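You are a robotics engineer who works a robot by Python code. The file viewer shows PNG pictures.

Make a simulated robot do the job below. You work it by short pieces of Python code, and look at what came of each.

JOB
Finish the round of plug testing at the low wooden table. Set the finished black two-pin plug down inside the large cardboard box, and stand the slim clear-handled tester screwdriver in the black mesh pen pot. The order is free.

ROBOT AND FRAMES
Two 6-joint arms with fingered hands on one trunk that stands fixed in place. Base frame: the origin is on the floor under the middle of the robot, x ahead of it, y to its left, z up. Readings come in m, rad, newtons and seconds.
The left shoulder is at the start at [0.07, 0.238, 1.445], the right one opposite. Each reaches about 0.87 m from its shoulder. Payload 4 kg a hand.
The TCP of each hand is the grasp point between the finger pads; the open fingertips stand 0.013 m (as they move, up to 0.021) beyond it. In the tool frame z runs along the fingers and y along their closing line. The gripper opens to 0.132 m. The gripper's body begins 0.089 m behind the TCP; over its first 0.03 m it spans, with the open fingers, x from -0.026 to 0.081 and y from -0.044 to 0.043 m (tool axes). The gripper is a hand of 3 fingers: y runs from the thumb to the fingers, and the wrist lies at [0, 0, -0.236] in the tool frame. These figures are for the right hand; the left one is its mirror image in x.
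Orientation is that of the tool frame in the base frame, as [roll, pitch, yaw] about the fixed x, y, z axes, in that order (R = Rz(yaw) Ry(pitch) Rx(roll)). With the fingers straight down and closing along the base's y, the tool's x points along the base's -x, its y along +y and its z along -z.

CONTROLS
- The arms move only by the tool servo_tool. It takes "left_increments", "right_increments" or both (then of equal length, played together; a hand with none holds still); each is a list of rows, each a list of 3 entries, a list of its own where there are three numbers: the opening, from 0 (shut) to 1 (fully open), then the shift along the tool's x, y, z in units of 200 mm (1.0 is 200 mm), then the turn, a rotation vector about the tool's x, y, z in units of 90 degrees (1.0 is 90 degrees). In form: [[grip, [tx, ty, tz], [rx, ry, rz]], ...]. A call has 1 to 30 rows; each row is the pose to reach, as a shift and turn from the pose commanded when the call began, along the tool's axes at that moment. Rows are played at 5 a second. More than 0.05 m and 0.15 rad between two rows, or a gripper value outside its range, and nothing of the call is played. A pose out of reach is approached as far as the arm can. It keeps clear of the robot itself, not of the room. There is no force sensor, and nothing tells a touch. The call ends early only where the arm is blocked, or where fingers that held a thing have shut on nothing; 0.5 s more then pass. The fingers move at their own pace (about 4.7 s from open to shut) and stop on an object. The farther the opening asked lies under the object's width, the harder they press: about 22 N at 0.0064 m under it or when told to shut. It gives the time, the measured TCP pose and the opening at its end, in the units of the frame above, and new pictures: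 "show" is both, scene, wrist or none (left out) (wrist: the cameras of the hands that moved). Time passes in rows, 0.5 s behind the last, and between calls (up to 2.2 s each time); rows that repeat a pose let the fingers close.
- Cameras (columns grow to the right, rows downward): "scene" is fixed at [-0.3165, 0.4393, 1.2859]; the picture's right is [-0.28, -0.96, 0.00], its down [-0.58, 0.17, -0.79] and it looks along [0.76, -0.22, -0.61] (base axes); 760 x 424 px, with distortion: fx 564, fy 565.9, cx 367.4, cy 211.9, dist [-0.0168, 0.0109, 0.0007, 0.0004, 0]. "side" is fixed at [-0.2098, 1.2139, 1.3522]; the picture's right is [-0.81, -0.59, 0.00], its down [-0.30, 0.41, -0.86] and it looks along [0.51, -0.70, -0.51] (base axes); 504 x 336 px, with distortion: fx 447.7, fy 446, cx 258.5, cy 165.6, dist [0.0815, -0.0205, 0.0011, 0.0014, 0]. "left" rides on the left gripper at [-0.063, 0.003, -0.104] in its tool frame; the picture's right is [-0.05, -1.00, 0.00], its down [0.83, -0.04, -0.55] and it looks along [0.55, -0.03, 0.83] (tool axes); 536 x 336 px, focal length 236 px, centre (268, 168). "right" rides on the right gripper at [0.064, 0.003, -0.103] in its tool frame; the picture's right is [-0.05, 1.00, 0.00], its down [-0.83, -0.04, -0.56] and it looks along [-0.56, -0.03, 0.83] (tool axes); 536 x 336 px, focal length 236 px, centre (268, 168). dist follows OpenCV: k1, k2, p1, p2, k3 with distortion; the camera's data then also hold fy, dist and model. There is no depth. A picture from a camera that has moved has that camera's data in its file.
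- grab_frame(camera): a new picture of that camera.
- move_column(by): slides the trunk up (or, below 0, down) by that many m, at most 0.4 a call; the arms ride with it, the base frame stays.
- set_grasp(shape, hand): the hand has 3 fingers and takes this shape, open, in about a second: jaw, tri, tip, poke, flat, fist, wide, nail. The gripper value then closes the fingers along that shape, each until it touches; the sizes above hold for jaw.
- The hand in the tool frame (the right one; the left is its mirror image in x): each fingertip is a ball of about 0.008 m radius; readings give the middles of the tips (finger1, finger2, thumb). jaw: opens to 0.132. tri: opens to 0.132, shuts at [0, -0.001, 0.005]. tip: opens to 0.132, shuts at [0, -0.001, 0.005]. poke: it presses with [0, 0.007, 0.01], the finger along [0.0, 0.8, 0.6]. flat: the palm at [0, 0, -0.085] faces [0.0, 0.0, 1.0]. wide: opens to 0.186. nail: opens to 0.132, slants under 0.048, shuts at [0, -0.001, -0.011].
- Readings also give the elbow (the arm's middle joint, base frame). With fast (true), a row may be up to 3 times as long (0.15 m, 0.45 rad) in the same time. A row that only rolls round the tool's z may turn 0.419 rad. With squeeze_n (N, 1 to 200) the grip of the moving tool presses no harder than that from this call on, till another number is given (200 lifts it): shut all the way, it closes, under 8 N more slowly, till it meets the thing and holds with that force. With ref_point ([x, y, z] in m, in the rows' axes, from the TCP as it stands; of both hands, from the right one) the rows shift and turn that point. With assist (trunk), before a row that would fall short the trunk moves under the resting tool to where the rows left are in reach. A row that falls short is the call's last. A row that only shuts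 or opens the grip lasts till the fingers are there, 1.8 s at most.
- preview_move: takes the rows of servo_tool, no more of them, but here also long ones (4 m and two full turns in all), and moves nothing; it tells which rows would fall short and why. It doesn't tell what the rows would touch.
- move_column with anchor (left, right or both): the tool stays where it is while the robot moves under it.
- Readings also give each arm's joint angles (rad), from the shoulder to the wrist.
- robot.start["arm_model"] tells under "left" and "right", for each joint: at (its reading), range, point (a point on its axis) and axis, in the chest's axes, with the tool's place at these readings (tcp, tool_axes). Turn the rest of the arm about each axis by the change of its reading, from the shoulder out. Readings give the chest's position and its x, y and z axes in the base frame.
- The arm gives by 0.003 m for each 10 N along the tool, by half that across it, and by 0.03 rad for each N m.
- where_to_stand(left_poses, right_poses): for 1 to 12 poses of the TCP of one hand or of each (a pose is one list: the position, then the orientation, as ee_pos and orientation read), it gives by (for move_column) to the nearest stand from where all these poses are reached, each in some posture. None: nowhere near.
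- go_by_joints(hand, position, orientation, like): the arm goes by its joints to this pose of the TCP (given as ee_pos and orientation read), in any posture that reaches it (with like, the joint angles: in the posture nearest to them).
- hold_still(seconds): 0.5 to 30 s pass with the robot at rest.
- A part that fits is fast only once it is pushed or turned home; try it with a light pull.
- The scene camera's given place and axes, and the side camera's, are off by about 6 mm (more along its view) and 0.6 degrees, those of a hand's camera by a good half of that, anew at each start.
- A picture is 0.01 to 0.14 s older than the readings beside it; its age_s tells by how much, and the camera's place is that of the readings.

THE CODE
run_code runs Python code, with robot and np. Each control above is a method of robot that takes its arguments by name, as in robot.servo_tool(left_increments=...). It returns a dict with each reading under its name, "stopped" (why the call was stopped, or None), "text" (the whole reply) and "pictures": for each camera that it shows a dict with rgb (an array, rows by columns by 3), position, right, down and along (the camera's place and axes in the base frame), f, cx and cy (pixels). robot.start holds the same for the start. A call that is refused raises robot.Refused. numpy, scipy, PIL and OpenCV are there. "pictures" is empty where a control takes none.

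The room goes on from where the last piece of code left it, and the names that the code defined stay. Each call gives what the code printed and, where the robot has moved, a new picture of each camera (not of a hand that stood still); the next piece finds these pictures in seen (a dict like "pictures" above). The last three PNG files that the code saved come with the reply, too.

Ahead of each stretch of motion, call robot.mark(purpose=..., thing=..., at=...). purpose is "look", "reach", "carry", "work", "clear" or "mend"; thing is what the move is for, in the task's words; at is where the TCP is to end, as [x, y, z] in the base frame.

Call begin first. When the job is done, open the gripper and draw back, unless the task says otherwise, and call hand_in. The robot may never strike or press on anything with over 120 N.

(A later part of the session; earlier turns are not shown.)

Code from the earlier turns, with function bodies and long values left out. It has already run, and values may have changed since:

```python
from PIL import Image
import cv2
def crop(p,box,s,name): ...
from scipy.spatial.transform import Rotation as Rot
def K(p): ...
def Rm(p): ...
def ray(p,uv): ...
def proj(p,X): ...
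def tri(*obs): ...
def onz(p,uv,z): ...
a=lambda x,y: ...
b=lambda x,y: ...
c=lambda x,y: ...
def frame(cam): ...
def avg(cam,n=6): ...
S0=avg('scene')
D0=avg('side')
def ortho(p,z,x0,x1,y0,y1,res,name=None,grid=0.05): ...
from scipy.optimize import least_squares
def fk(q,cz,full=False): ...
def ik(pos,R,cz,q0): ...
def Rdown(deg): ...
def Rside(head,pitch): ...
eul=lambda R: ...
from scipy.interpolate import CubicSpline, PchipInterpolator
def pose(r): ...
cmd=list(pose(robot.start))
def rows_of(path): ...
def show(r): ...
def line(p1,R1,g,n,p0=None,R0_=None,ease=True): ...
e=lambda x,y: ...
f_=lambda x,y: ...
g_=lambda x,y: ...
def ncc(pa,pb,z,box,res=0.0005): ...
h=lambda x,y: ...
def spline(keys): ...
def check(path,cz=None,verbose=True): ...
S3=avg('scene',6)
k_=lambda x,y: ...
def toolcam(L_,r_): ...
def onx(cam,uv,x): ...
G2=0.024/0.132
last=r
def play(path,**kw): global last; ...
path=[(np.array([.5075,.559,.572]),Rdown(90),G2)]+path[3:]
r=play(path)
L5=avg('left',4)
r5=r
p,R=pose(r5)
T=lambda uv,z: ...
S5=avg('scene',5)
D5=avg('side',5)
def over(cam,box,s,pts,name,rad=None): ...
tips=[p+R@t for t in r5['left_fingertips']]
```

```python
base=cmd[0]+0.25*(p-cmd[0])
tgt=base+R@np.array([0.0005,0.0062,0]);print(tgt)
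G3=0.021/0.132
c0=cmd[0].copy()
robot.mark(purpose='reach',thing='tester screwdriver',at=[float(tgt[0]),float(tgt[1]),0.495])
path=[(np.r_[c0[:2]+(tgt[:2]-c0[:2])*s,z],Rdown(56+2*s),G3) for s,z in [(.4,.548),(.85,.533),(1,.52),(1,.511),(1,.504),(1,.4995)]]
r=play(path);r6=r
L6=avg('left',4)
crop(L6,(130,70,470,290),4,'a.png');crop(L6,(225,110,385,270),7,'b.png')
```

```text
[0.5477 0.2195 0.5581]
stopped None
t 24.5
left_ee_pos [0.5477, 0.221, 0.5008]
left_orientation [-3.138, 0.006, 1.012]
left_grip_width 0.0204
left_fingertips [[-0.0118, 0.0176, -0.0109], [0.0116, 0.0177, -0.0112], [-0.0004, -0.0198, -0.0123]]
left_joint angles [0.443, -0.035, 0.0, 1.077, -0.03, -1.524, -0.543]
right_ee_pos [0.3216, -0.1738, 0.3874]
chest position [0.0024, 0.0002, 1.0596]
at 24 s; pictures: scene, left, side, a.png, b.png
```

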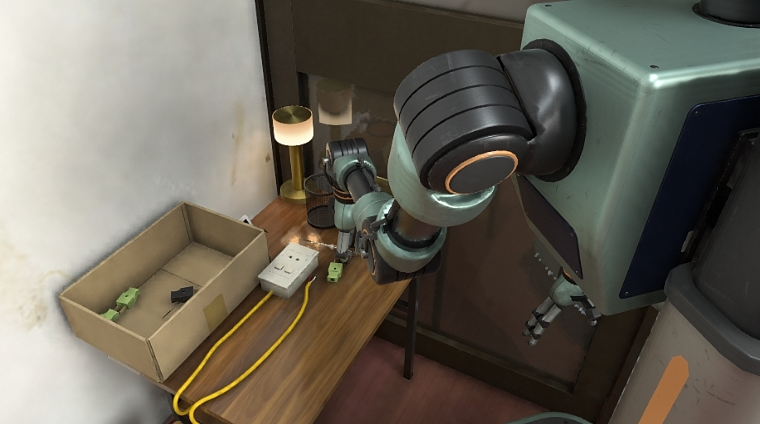

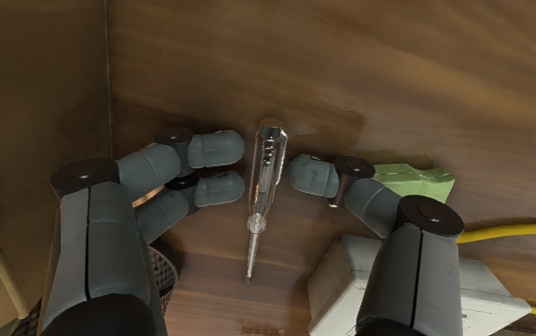

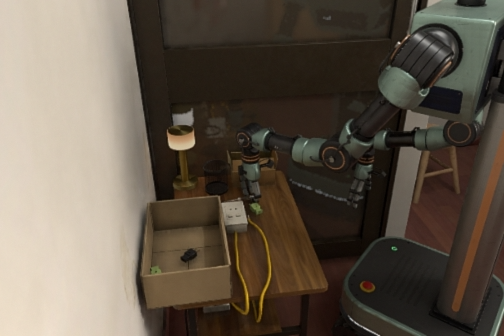

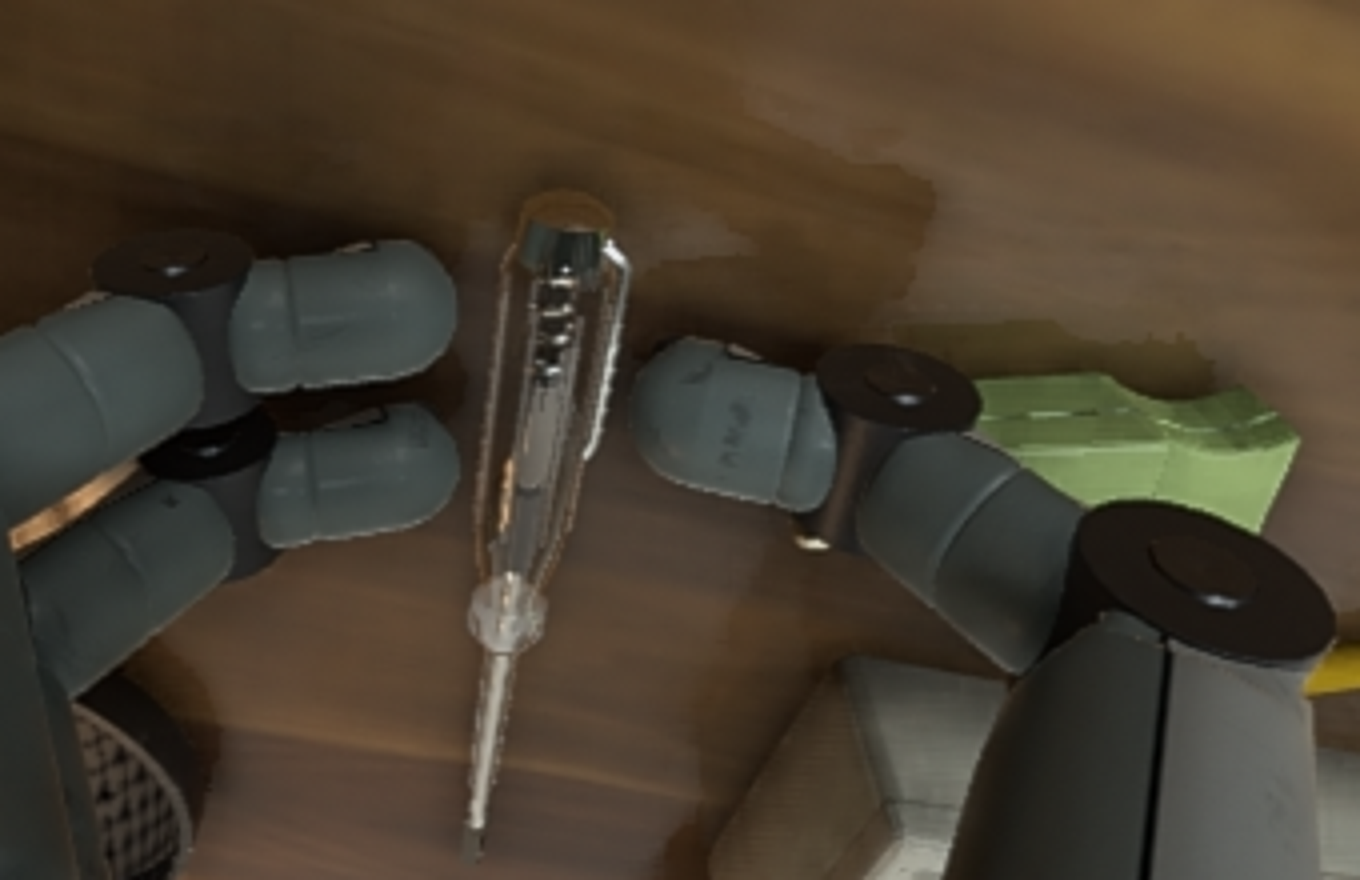

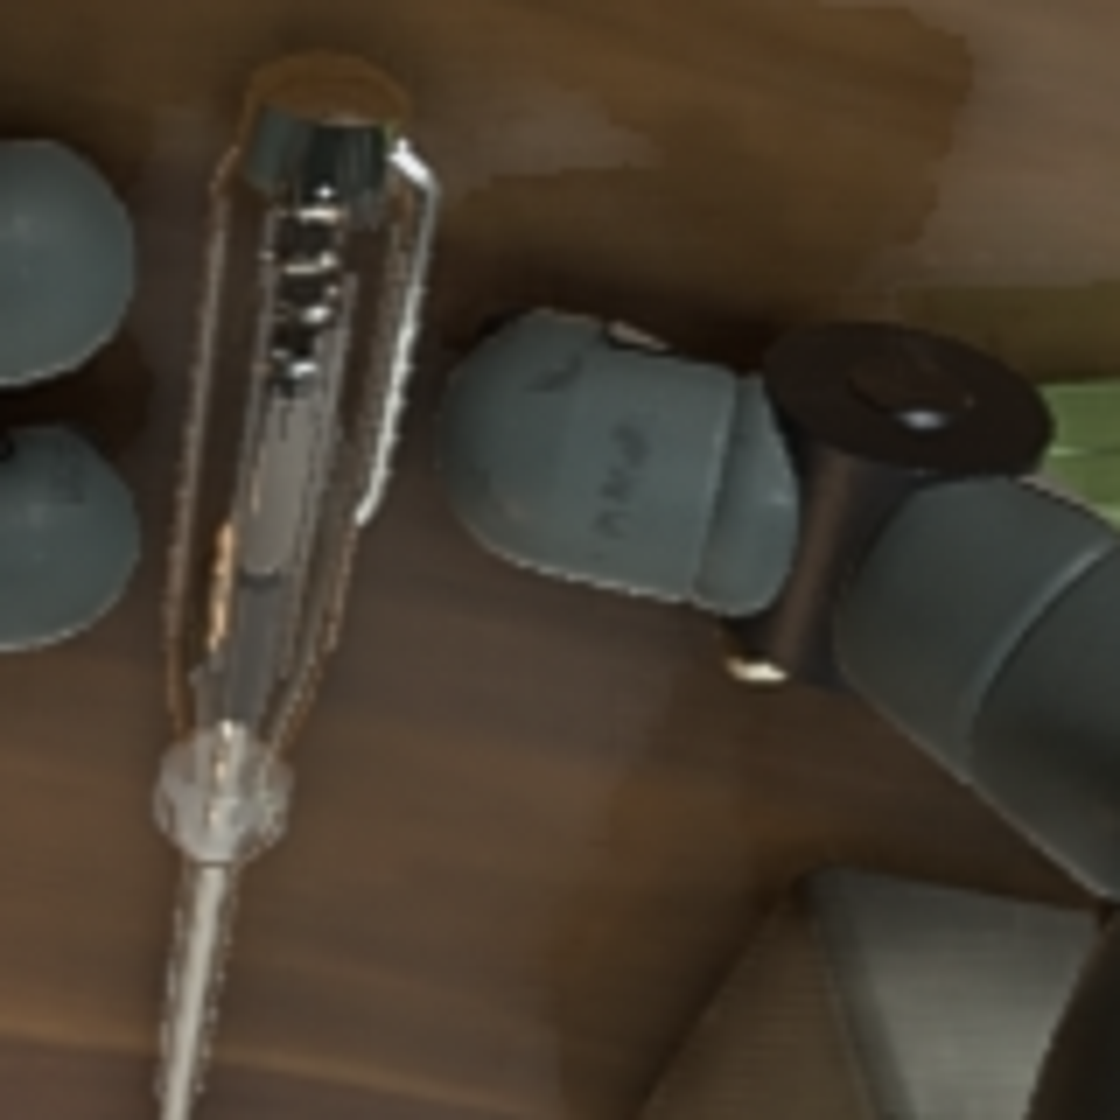

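```python
m5=lambda x,y:(230+x/7-.5,75+y/7-.5);m6=lambda x,y:(225+x/7-.5,110+y/7-.5);n6=lambda x,y:(130+x/4-.5,70+y/4-.5)
for n,u5,u6 in [('collar',m5(169,668),m6(223,795)),('clip end',m5(258,425),m6(362,520)),('clip bend',m5(290,160),m6(432,185)),('tip',m5(138,1062),n6(471,862)),('green tail',m5(1121,357),n6(1301,437)),('green bottom',m5(900,302),n6(1105,372)),('green shoulder',m5(950,365),n6(1170,445)),('cap top',m5(218,113),m6(330,125)),('neon',m5(188,478),m6(262,580))]:
    print(n,*tri((L5,u5),(L6,u6)))
p,R=pose(r6)
```

```text
collar [0.5783 0.2574 0.4975] [0.00011937701279455125, 0.00011937701279472741]
clip end [0.5518 0.2342 0.5002] [5.543173114634289e-05, 5.543173114646939e-05]
clip bend [0.5342 0.2112 0.5   ] [9.632772775271748e-05, 9.632772775276308e-05]
tip [0.6174 0.3102 0.5001] [1.0996365776371512e-05, 1.0996365776300176e-05]
green tail [0.4715 0.2675 0.51  ] [0.0005398558631085838, 0.0005398558631084089]
green bottom [0.4865 0.258  0.4966] [0.00053784181957809, 0.0005378418195780742]
green shoulder [0.4867 0.2579 0.5129] [0.000564979500551728, 0.0005649795005519411]
cap top [0.5378 0.2033 0.5016] [2.717738817598426e-05, 2.7177388176009705e-05]
neon [0.5618 0.236  0.4996] [0.00010812676728658753, 0.00010812676728668014]
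at 24 s; pictures: none, as the robot has not moved
```

```python
pairs=[(m5(169,668),m6(223,795)),(m5(258,425),m6(362,520)),(m5(290,160),m6(432,185)),(m5(138,1062),n6(471,862)),(m5(1121,357),n6(1301,437)),(m5(900,302),n6(1105,372)),(m5(950,365),n6(1170,445)),(m5(218,113),m6(330,125)),(m5(188,478),m6(262,580))]
def pert(cam,d):
    c_=dict(cam);Rr=Rot.from_rotvec(d[3:6]).as_matrix();c_['position']=cam['position']+d[:3]
    for k in ('right','down','along'): c_[k]=Rr@cam[k]
    return c_
def res(x):
    c6=pert(L6,x[:6]);X=x[6:].reshape(-1,3)
    return np.r_[((proj(L5,X)-[u for u,_ in pairs])/.5).ravel(),((proj(c6,X)-[u for _,u in pairs])/.5).ravel(),x[:3]/.001,x[3:6]/.004]
s=least_squares(res,np.r_[np.zeros(6),np.ravel([tri((L5,u),(L6,v))[0] for u,v in pairs])],x_scale=.001)
print(s.x[:6],s.cost);print(s.x[6:].reshape(-1,3))
path=[(np.r_[cmd[0][:2],z],cmd[1],G3) for z in (.4965,.4945,.493)]
r=play(path);r7=r
L7=avg('left',4)
crop(L7,(130,70,470,290),4,'a.png')
```

```text
[ 0.0002  0.0009 -0.      0.0015 -0.0002 -0.0025] 1.2905931036095228
[[0.577  0.2557 0.5005]
 [0.5509 0.2325 0.5041]
 [0.5336 0.2097 0.5055]
 [0.6161 0.3082 0.5023]
 [0.4723 0.2667 0.5116]
 [0.4872 0.2569 0.499 ]
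 [0.4874 0.257  0.5147]
 [0.5369 0.2019 0.5078]
 [0.5607 0.2344 0.5033]]
stopped None
t 25.5
left_ee_pos [0.5483, 0.2181, 0.4955]
left_orientation [3.141, 0.003, 1.013]
left_grip_width 0.0211
left_fingertips [[-0.0118, 0.0176, -0.0109], [0.012, 0.0161, -0.0117], [-0.0004, -0.0198, -0.0123]]
left_joint angles [0.445, -0.035, 0.0, 1.061, -0.03, -1.508, -0.543]
right_ee_pos [0.3215, -0.1738, 0.3875]
chest position [0.0011, -0.0002, 1.0602]
at 26 s; pictures: scene, left, side, a.png
```

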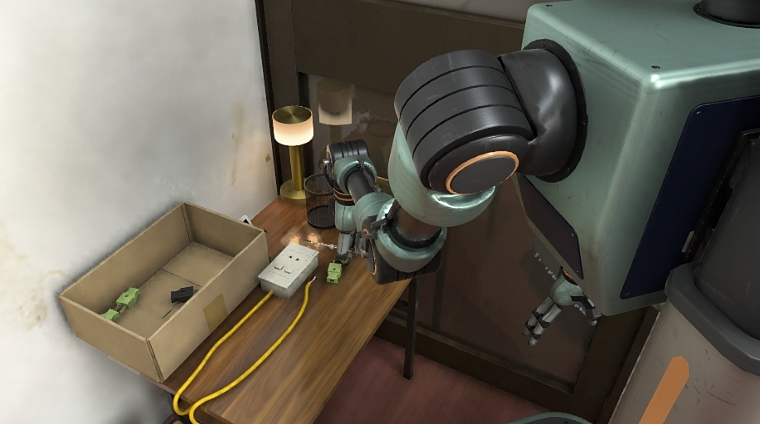

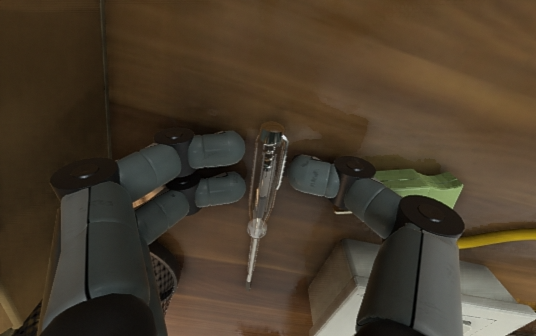

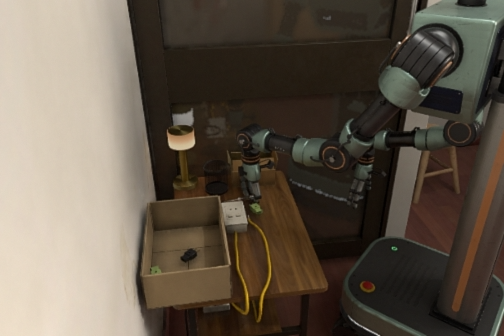

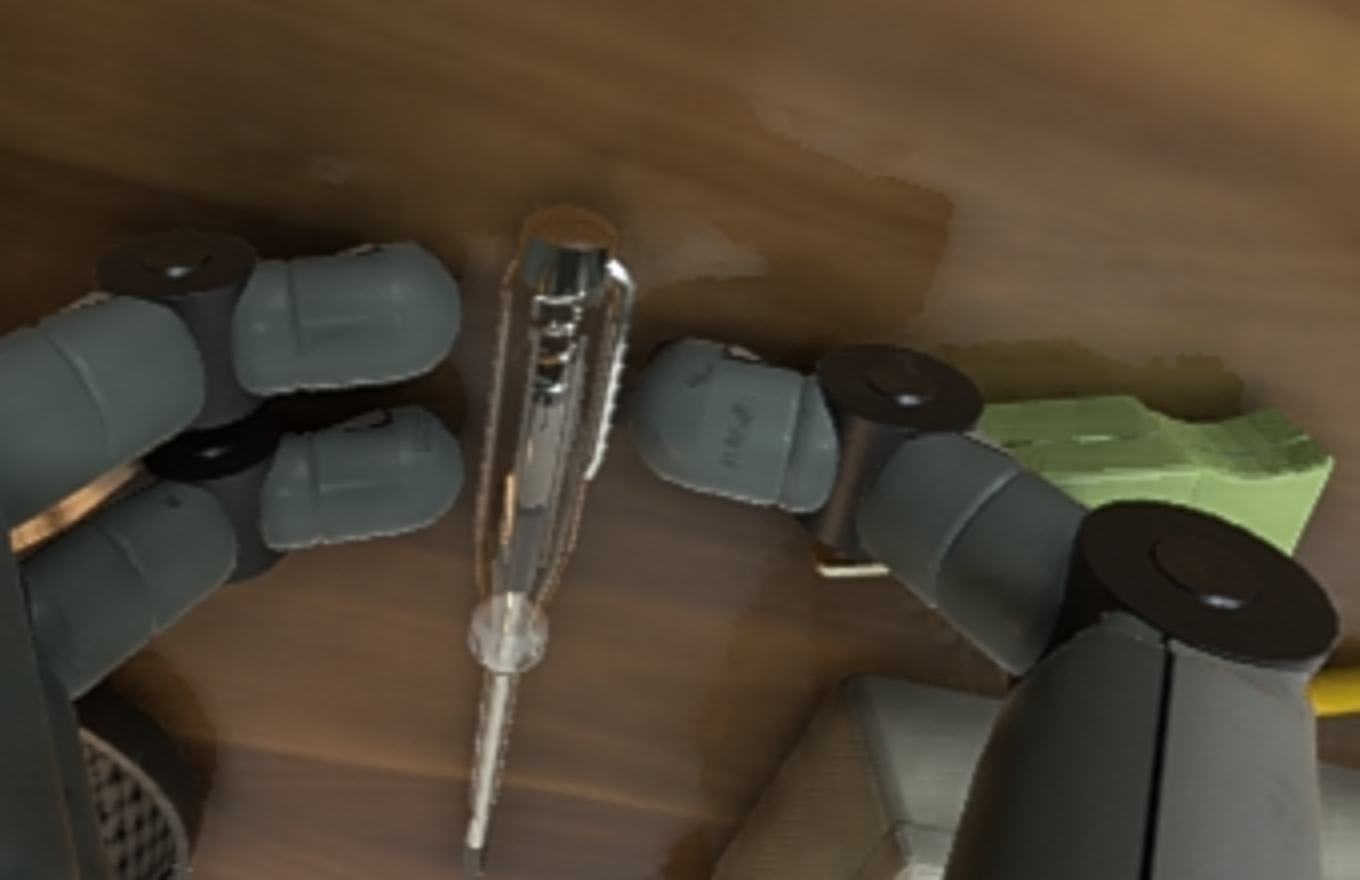

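```python
r=play([(cmd[0],cmd[1],0)],squeeze_n=5)
L8=avg('left',2);crop(L8,(130,70,470,290),4,'a.png')
if r['left_grip_width']>0.007:
    robot.mark(purpose='carry',thing='tester screwdriver',at=[0.68,0.25,0.61])
    r=play([(cmd[0]+[0,0,dz],cmd[1],0) for dz in (.008,.016,.024,.032,.04)]);r9=r
    L9=avg('left',4);crop(L9,(130,70,470,310),4,'b.png')
```

```text
stopped None
t 26.7
left_ee_pos [0.5495, 0.2191, 0.4965]
left_orientation [3.139, 0.002, 1.013]
left_grip_width 0.0119
left_fingertips [[-0.0123, 0.0116, -0.0127], [0.013, 0.0136, -0.0122], [0.0001, -0.015, -0.0128]]
left_joint angles [0.443, -0.035, 0.0, 1.063, -0.028, -1.504, -0.543]
right_ee_pos [0.3217, -0.1739, 0.3875]
chest position [0.0013, -0.0002, 1.0601]
stopped None
t 28.3
left_ee_pos [0.5484, 0.2206, 0.5335]
left_orientation [3.14, 0.003, 1.01]
left_grip_width 0.0106
left_fingertips [[-0.0116, 0.0125, -0.011], [0.0119, 0.0131, -0.01], [0.0001, -0.015, -0.0128]]
left_joint angles [0.429, -0.037, 0.0, 1.204, -0.03, -1.634, -0.546]
right_ee_pos [0.3217, -0.1738, 0.3875]
chest position [0.0022, 0.001, 1.06]
at 28 s; pictures: scene, left, side, a.png, b.png
```

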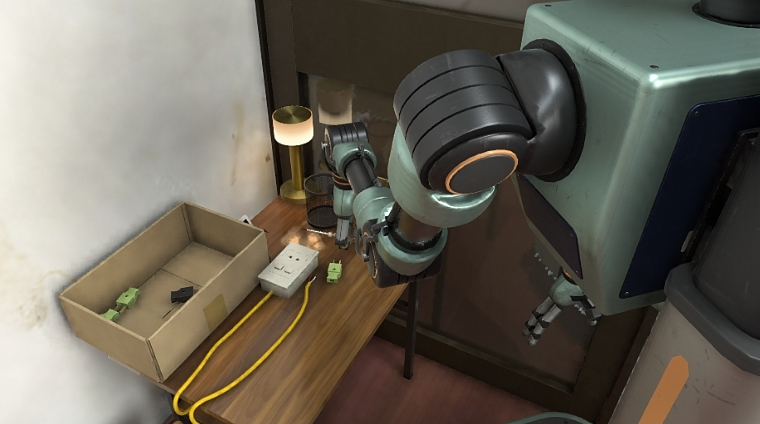

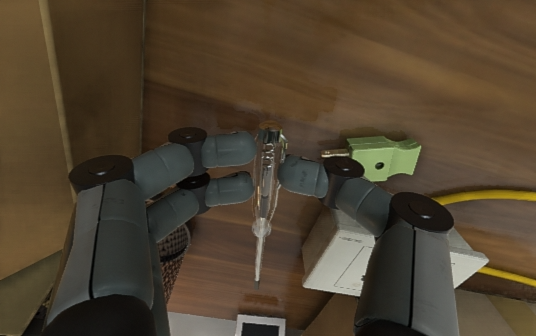

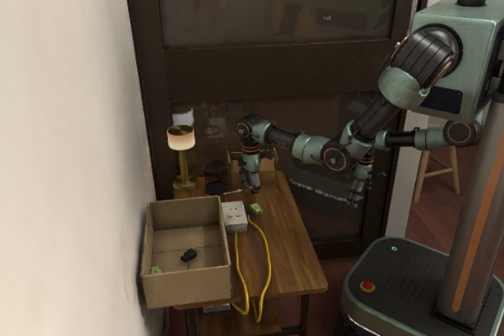

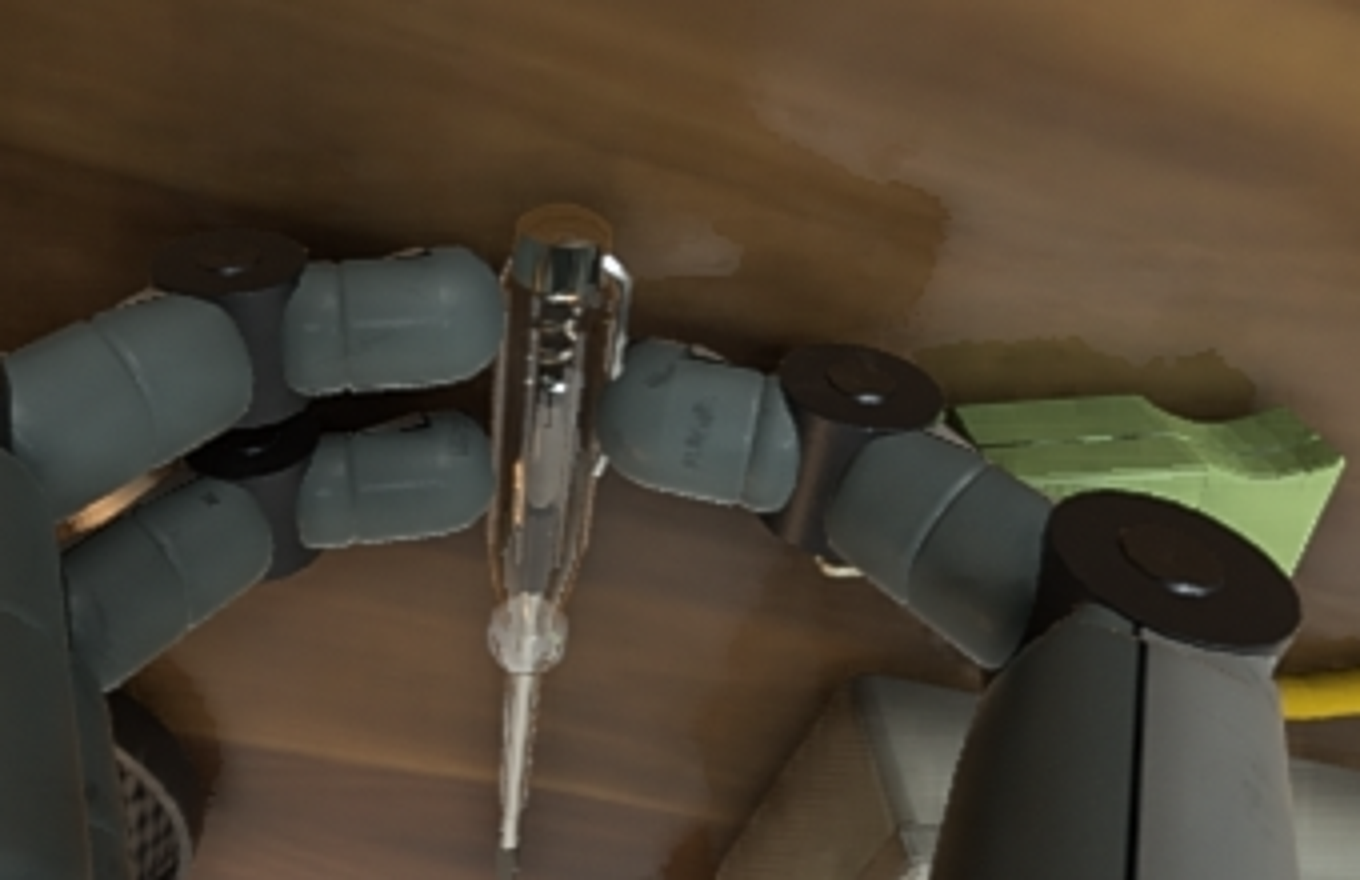

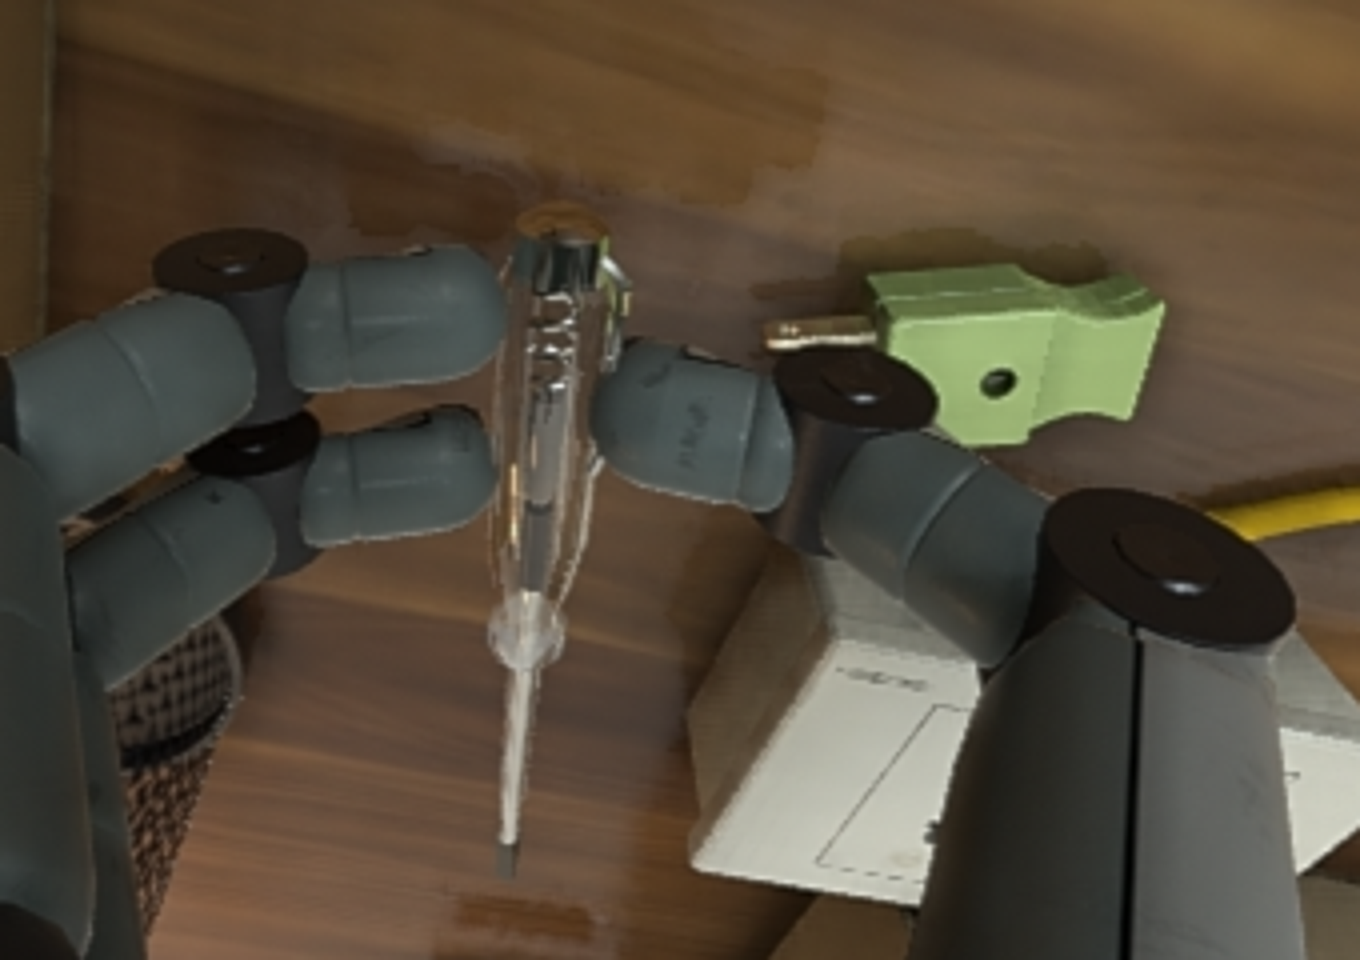

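```python
S9=avg('scene',5);D9=avg('side',5)
p,R=pose(r9);TC9=toolcam(L9,r9)
def onzt(uv,z):
    return onz(TC9,uv,z)
for z in (-.006,-.008,-.010): print(z,'cap',onzt(n6(563,222),z),'collar',onzt(n6(526,632),z),'tip',onzt(n6(506,877),z))
print('shade top',tri((S9,(293,113)),(D0,b(253,101))),[onz(S9,uv,.71) for uv in [(272,116),(313,114)]])
TIP=np.array([0.112,0.002,-0.007])
hand=[TIP,[.06,0,-.007],[-.02,0,-.008]]+[[x,y,z] for x in(-.022,.022) for y,z in[(.013,-.004),(.04,-.015),(.062,-.048),(.044,-.09),(.044,-.138)]]+[[x,y,z] for x in(-.012,.012) for y,z in[(-.013,-.004),(-.042,-.015),(-.064,-.048)]]+[[x,y,z] for x,y in [(-.085,.02),(-.085,-.02),(.04,0),(.028,-.044),(-.028,-.044)] for z in(-.089,-.135)]
hand=np.array(hand)
def dcyl(X,c_,rad,z0,z1):
    dr=np.maximum(np.linalg.norm(X[:,:2]-c_,axis=1)-rad,0);dz=np.maximum(np.maximum(z0-X[:,2],X[:,2]-z1),0);return np.hypot(dr,dz).min()
def dpoly(X,poly,z1):
    d=np.array([max(-cv2.pointPolygonTest(np.float32(poly)*1000,(float(x[0]*1000),float(x[1]*1000)),True),0)/1000 for x in X]);return np.hypot(d,np.maximum(X[:,2]-z1,0)).min()
def clear(path):
    for p_,R_,g in path:
        X=p_+hand@R_.T
        print('tip',X[0].round(3),'pot %.3f lamp %.3f sbox %.3f box %.3f sock %.3f'%(dcyl(X,[.675,.249],.042,.49,.597),dcyl(X,[.78,.293],.043,.655,.715),dpoly(X,[[.531,.105],[.649,.213],[.705,.148],[.587,.04]],.6),dpoly(X,[[.535,.394],[.685,.534],[.466,.748],[.323,.603]],.606),dpoly(X,[[.533,.292],[.582,.338],[.495,.42],[.447,.372]],.532)))
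N=22;path=[]
f=PchipInterpolator([0,.18,.4,.7,.92,1],np.array([cmd[0],[.546,.228,.595],[.57,.236,.665],[.645,.244,.72],[.694,.247,.728],[.70,.247,.725]]))
u=np.linspace(0,1,N+1);w=np.minimum(1,np.minimum((u[1:])/.2,(1.03-u[1:])/.12));sarr=np.cumsum(w)/w.sum()
for i in range(N):
    s=sarr[i];path.append((f(u[i+1]),Rside(0,90-74*s)@Rot.from_euler('z',122*(1-s),degrees=True).as_matrix(),0))
check(path);clear(path)
print(robot.preview_move(left_increments=rows_of(path))['text'])
```

```text
-0.006 cap [-0.0219  0.0004 -0.006 ] collar [ 0.0436  0.0022 -0.006 ] tip [ 0.1103  0.0035 -0.006 ]
-0.008 cap [-0.0227  0.0005 -0.008 ] collar [ 0.0414  0.0022 -0.008 ] tip [ 0.1067  0.0035 -0.008 ]
-0.01 cap [-0.0236  0.0006 -0.01  ] collar [ 0.0392  0.0022 -0.01  ] tip [ 0.1031  0.0035 -0.01  ]
shade top (array([0.7866, 0.2833, 0.7073]), [0.002190786709978848, 0.0021907867099789425]) [array([0.7856, 0.3291, 0.71  ]), array([0.7693, 0.2424, 0.71  ])]
[0.547 0.222 0.549] [ 0.41 -0.04  1.27 -0.03 -1.67 -0.52] 0.0 step 0.016 0.03
[0.546 0.224 0.565] [ 0.39 -0.04  1.35 -0.03 -1.7  -0.47] 0.0 step 0.016 0.059
[0.546 0.226 0.58 ] [ 0.36 -0.03  1.45 -0.03 -1.71 -0.4 ] 0.0 step 0.016 0.089
[0.546 0.228 0.596] [ 0.32 -0.03  1.54 -0.03 -1.71 -0.3 ] 0.0 step 0.015 0.118
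[0.548 0.23  0.611] [ 0.29 -0.03  1.63 -0.03 -1.7  -0.2 ] 0.0 step 0.016 0.13
[0.552 0.232 0.627] [ 0.26 -0.02  1.7  -0.02 -1.68 -0.09] 0.0 step 0.016 0.13
[0.558 0.233 0.642] [ 0.25 -0.02  1.76 -0.02 -1.65  0.02] 0.0 step 0.016 0.13
[0.564 0.235 0.656] [ 0.23 -0.01  1.81 -0.01 -1.62  0.14] 0.0 step 0.015 0.13
[0.571 0.236 0.667] [ 0.21 -0.01  1.84 -0.01 -1.57  0.25] 0.0 step 0.014 0.13
[0.58  0.238 0.678] [ 0.2  -0.    1.87 -0.   -1.51  0.36] 0.0 step 0.014 0.13
[0.591 0.239 0.688] [ 0.2   0.    1.88  0.   -1.45  0.47] 0.0 step 0.015 0.13
[0.603 0.24  0.698] [ 0.2   0.01  1.88  0.01 -1.39  0.59] 0.0 step 0.016 0.13
[0.616 0.242 0.707] [ 0.2   0.01  1.87  0.01 -1.31  0.7 ] 0.0 step 0.016 0.13
[0.629 0.243 0.714] [ 0.2   0.02  1.86  0.01 -1.23  0.81] 0.0 step 0.015 0.13
[0.641 0.244 0.719] [ 0.19  0.02  1.84  0.02 -1.14  0.92] 0.0 step 0.013 0.13
[0.652 0.244 0.722] [ 0.19  0.02  1.82  0.02 -1.04  1.03] 0.0 step 0.011 0.13
[0.664 0.245 0.724] [ 0.19  0.02  1.78  0.02 -0.94  1.15] 0.0 step 0.012 0.13
[0.675 0.246 0.726] [ 0.19  0.02  1.74  0.02 -0.83  1.26] 0.0 step 0.012 0.13
[0.685 0.247 0.727] [ 0.19  0.03  1.7   0.02 -0.72  1.37] 0.0 step 0.01 0.13
[0.693 0.247 0.728] [ 0.18  0.03  1.66  0.02 -0.61  1.48] 0.0 step 0.008 0.13
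[0.697 0.247 0.727] [ 0.18  0.02  1.62  0.02 -0.53  1.55] 0.0 step 0.005 0.082
[0.7   0.247 0.725] [ 0.19  0.02  1.6   0.02 -0.5   1.57] 0.0 step 0.004 0.033
tip [0.605 0.317 0.557] pot 0.034 lamp 0.157 sbox 0.010 box 0.104 sock 0.040
tip [0.6   0.322 0.574] pot 0.037 lamp 0.150 sbox 0.020 box 0.096 sock 0.048
tip [0.591 0.328 0.592] pot 0.045 lamp 0.146 sbox 0.035 box 0.087 sock 0.061
tip [0.58  0.334 0.608] pot 0.050 lamp 0.144 sbox 0.040 box 0.075 sock 0.076
tip [0.569 0.339 0.623] pot 0.060 lamp 0.144 sbox 0.051 box 0.067 sock 0.090
tip [0.561 0.343 0.637] pot 0.072 lamp 0.143 sbox 0.065 box 0.065 sock 0.104
tip [0.554 0.345 0.648] pot 0.084 lamp 0.142 sbox 0.073 box 0.067 sock 0.116
tip [0.549 0.346 0.656] pot 0.090 lamp 0.141 sbox 0.082 box 0.071 sock 0.124
tip [0.545 0.345 0.661] pot 0.096 lamp 0.143 sbox 0.092 box 0.074 sock 0.129
tip [0.544 0.343 0.664] pot 0.101 lamp 0.137 sbox 0.097 box 0.078 sock 0.132
tip [0.547 0.34  0.665] pot 0.103 lamp 0.128 sbox 0.101 box 0.081 sock 0.133
tip [0.552 0.335 0.665] pot 0.104 lamp 0.119 sbox 0.103 box 0.085 sock 0.133
tip [0.56  0.329 0.664] pot 0.106 lamp 0.111 sbox 0.107 box 0.090 sock 0.132
tip [0.57  0.322 0.66 ] pot 0.101 lamp 0.103 sbox 0.106 box 0.097 sock 0.128
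tip [0.58  0.313 0.655] pot 0.093 lamp 0.097 sbox 0.106 box 0.105 sock 0.124
tip [0.592 0.304 0.648] pot 0.077 lamp 0.089 sbox 0.106 box 0.114 sock 0.120
tip [0.606 0.294 0.641] pot 0.060 lamp 0.080 sbox 0.101 box 0.127 sock 0.119
tip [0.621 0.283 0.635] pot 0.044 lamp 0.072 sbox 0.083 box 0.143 sock 0.123
tip [0.636 0.272 0.63 ] pot 0.033 lamp 0.065 sbox 0.067 box 0.160 sock 0.130
tip [0.649 0.26  0.625] pot 0.028 lamp 0.060 sbox 0.053 box 0.177 sock 0.139
tip [0.658 0.252 0.622] pot 0.025 lamp 0.055 sbox 0.046 box 0.176 sock 0.146
tip [0.662 0.249 0.619] pot 0.022 lamp 0.053 sbox 0.043 box 0.173 sock 0.148
every row is in reach
left fingertips at the last pose, as now bent (base frame): [[0.693, 0.259, 0.74], [0.686, 0.26, 0.717], [0.687, 0.232, 0.729]]
at 28 s; pictures: scene, side
```

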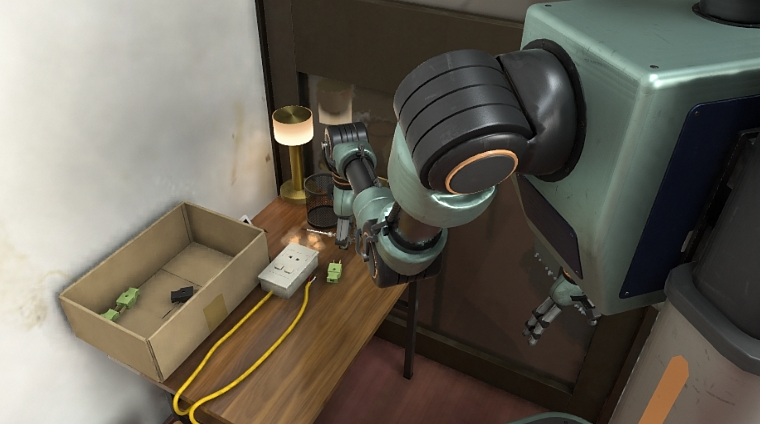

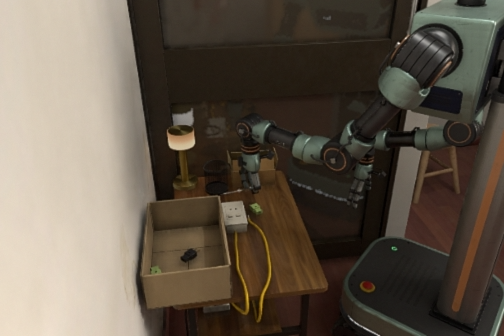

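```python
robot.mark(purpose='carry',thing='tester screwdriver',at=[0.708,0.247,0.616])
r=play(path);r10=r
L10=avg('left',4);S10=avg('scene',5);D10=avg('side',5)
p,R=pose(r)
crop(L10,(0,0,536,336),3,'a.png')
pts=[p+R@t for t in r['left_fingertips']]+[p+R@TIP]
over(S10,(260,85,400,240),7,pts,'b.png');over(D10,(160,90,280,210),8,pts,'c.png')
```

```text
stopped None
t 33.1
left_ee_pos [0.7003, 0.2488, 0.7243]
left_orientation [-3.14, 1.295, -3.136]
left_grip_width 0.0098
left_fingertips [[-0.0116, 0.0125, -0.011], [0.0109, 0.0119, -0.0109], [0.0002, -0.0154, -0.012]]
left_joint angles [0.182, 0.028, 0.0, 1.611, 0.021, -0.496, 1.578]
right_ee_pos [0.3217, -0.1737, 0.3875]
chest position [0.002, 0.0011, 1.06]
at 33 s; pictures: scene, left, side, a.png, b.png, c.png
```

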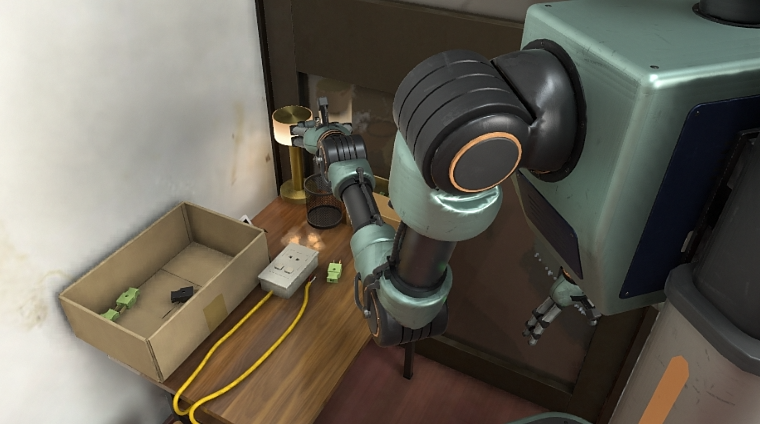

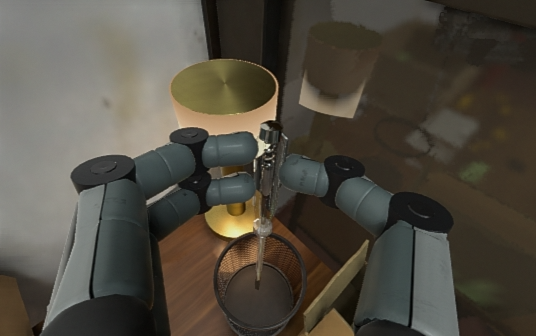

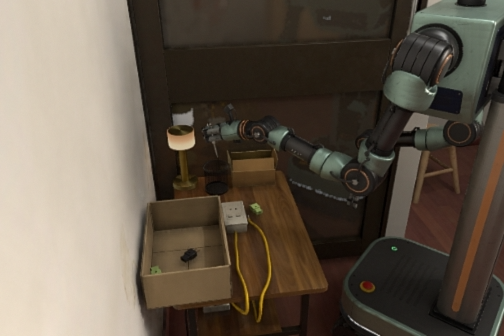

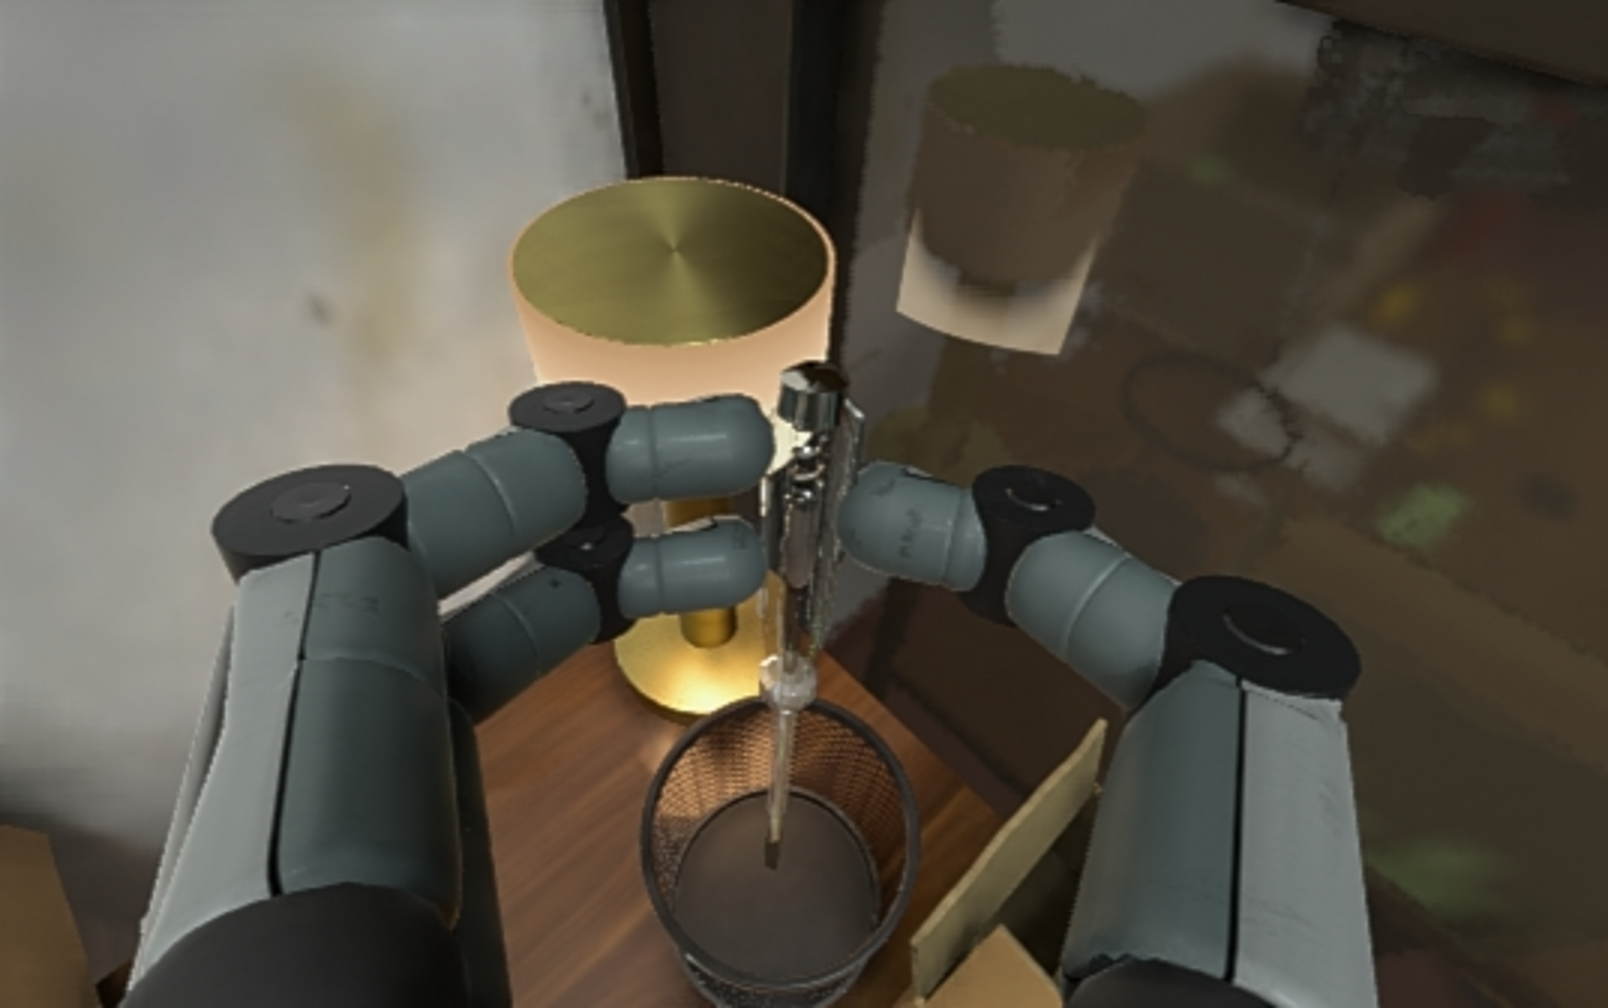

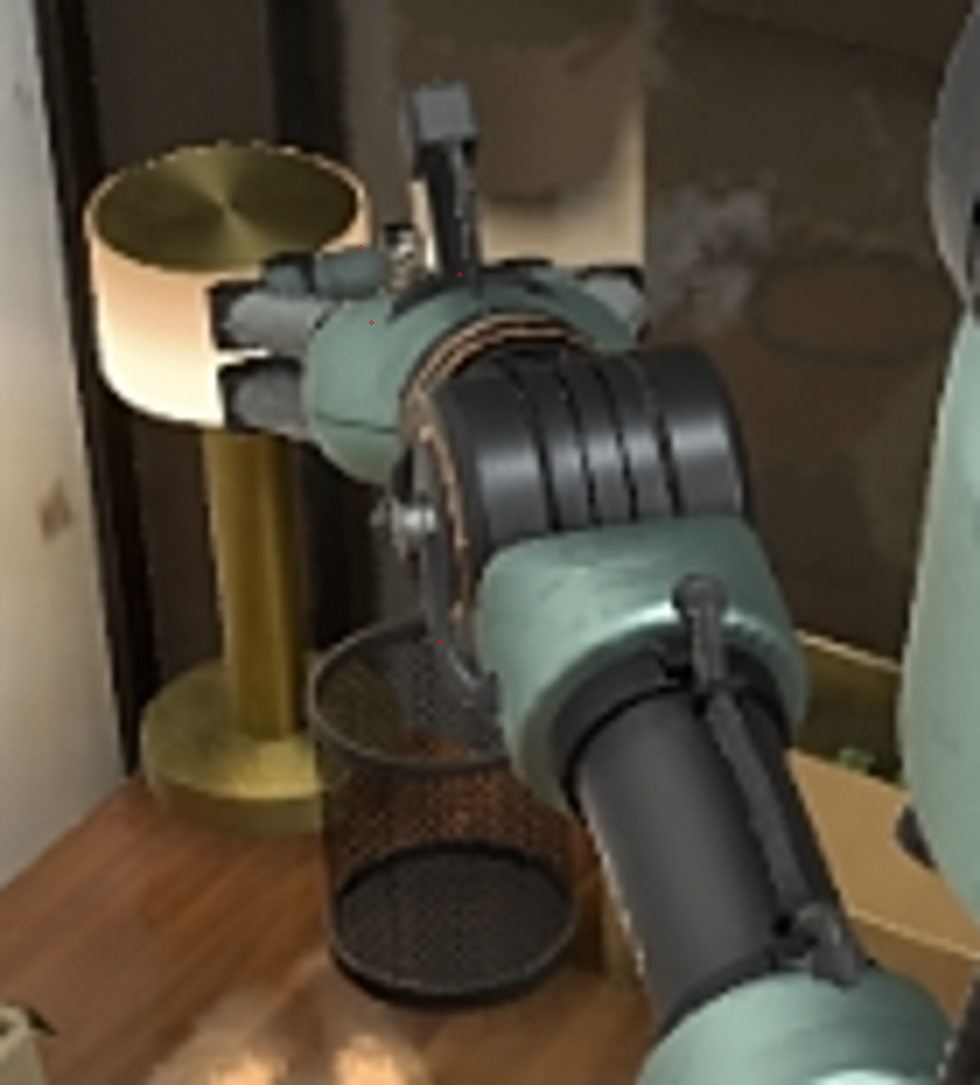

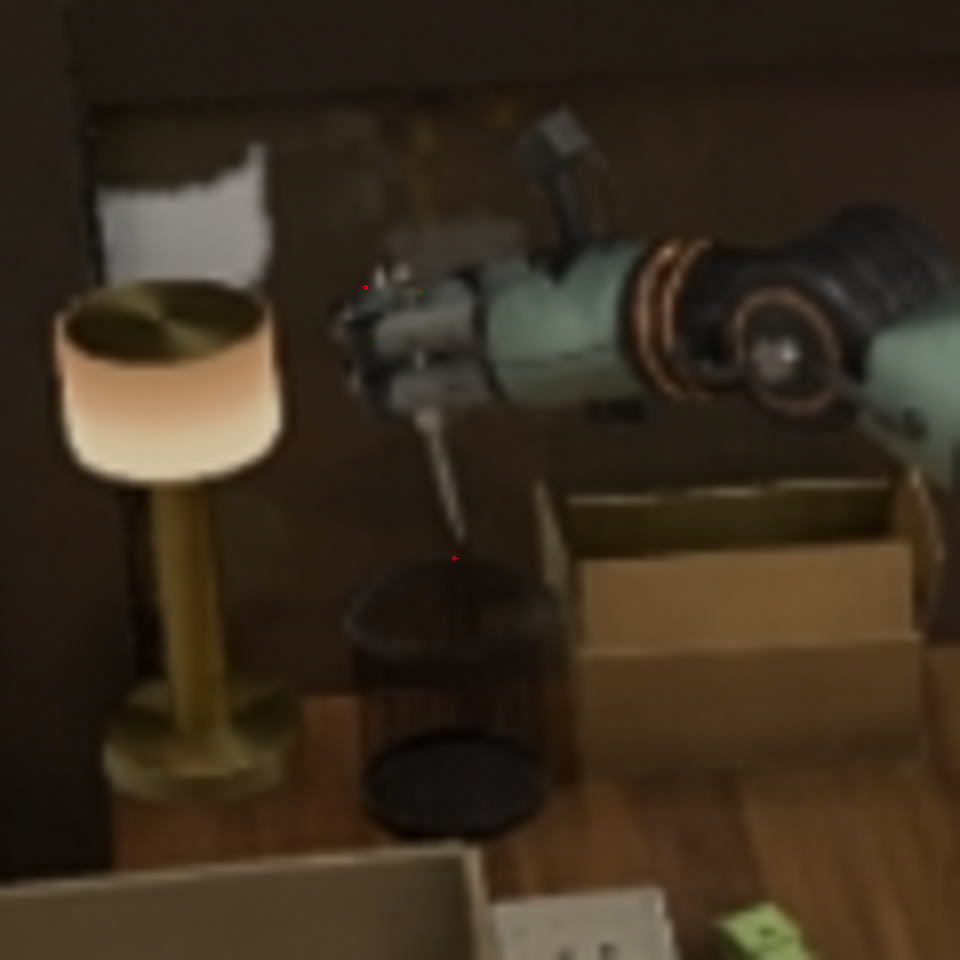

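```python
def circ(c_,rad,z,n=48): t=np.linspace(0,2*np.pi,n,endpoint=False);return np.c_[c_[0]+rad*np.cos(t),c_[1]+rad*np.sin(t),np.full(n,z)]
def fitc(X):
    s=least_squares(lambda x:np.linalg.norm(X[:,:2]-x[:2],axis=1)-x[2],[.67,.25,.04]);return s.x,np.abs(s.fun).max()
rim=[(647,850),(915,850),(745,704),(830,706),(780,984),(675,757),(887,757),(675,932),(882,935)]
for z in (.588,.592,.596,.6): print(z,fitc(np.array([onz(L10,g_(*u_),z) for u_ in rim])))
bot=[(677,890),(881,890),(750,795),(808,795),(700,830),(858,830)]
for z in (.501,.505): print(z,fitc(np.array([onz(L10,g_(*u_),z) for u_ in bot])))
print('flap',tri((L10,g_(915,942)),(S3,k_(570,272))),tri((L10,g_(1101,720)),(S3,k_(787,68))))
print('lamp',tri((L10,g_(677,250)),(S10,(260+226/7-.5,85+207/7-.5)),(D10,(160+165/8-.5,90+322/8-.5))))
cc,_=fitc(np.array([onz(L10,g_(*u_),.593) for u_ in rim]))
pts=np.r_[circ(cc,cc[2],.593),circ(cc,cc[2],.504)]
over(L10,(200,216,330,336),8,pts,'a.png');over(S3,(290,160,360,240),10,pts,'b.png');over(D10,(190,145,245,205),14,pts,'c.png')
```

```text
0.588 (array([0.6826, 0.2467, 0.04  ]), np.float64(0.000797522134810151))
0.592 (array([0.6814, 0.2468, 0.0393]), np.float64(0.0007832551935806897))
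0.596 (array([0.6803, 0.2468, 0.0386]), np.float64(0.0007689862334995662))
0.6 (array([0.6791, 0.2469, 0.0379]), np.float64(0.000754719886581115))
0.501 (array([0.6815, 0.2455, 0.0403]), np.float64(0.00042534708891839995))
0.505 (array([0.6807, 0.2456, 0.0398]), np.float64(0.0004198693244353499))
flap (array([0.6526, 0.2108, 0.5908]), [0.001078432716873303, 0.0010784327168732227]) (array([0.7176, 0.1433, 0.5908]), [0.0015206947396164587, 0.0015206947396164206])
lamp (array([0.7883, 0.2836, 0.7076]), [0.004480949410887094, 0.002274330884509637, 0.003507536201778327])
at 33 s; pictures: a.png, b.png, c.png
```

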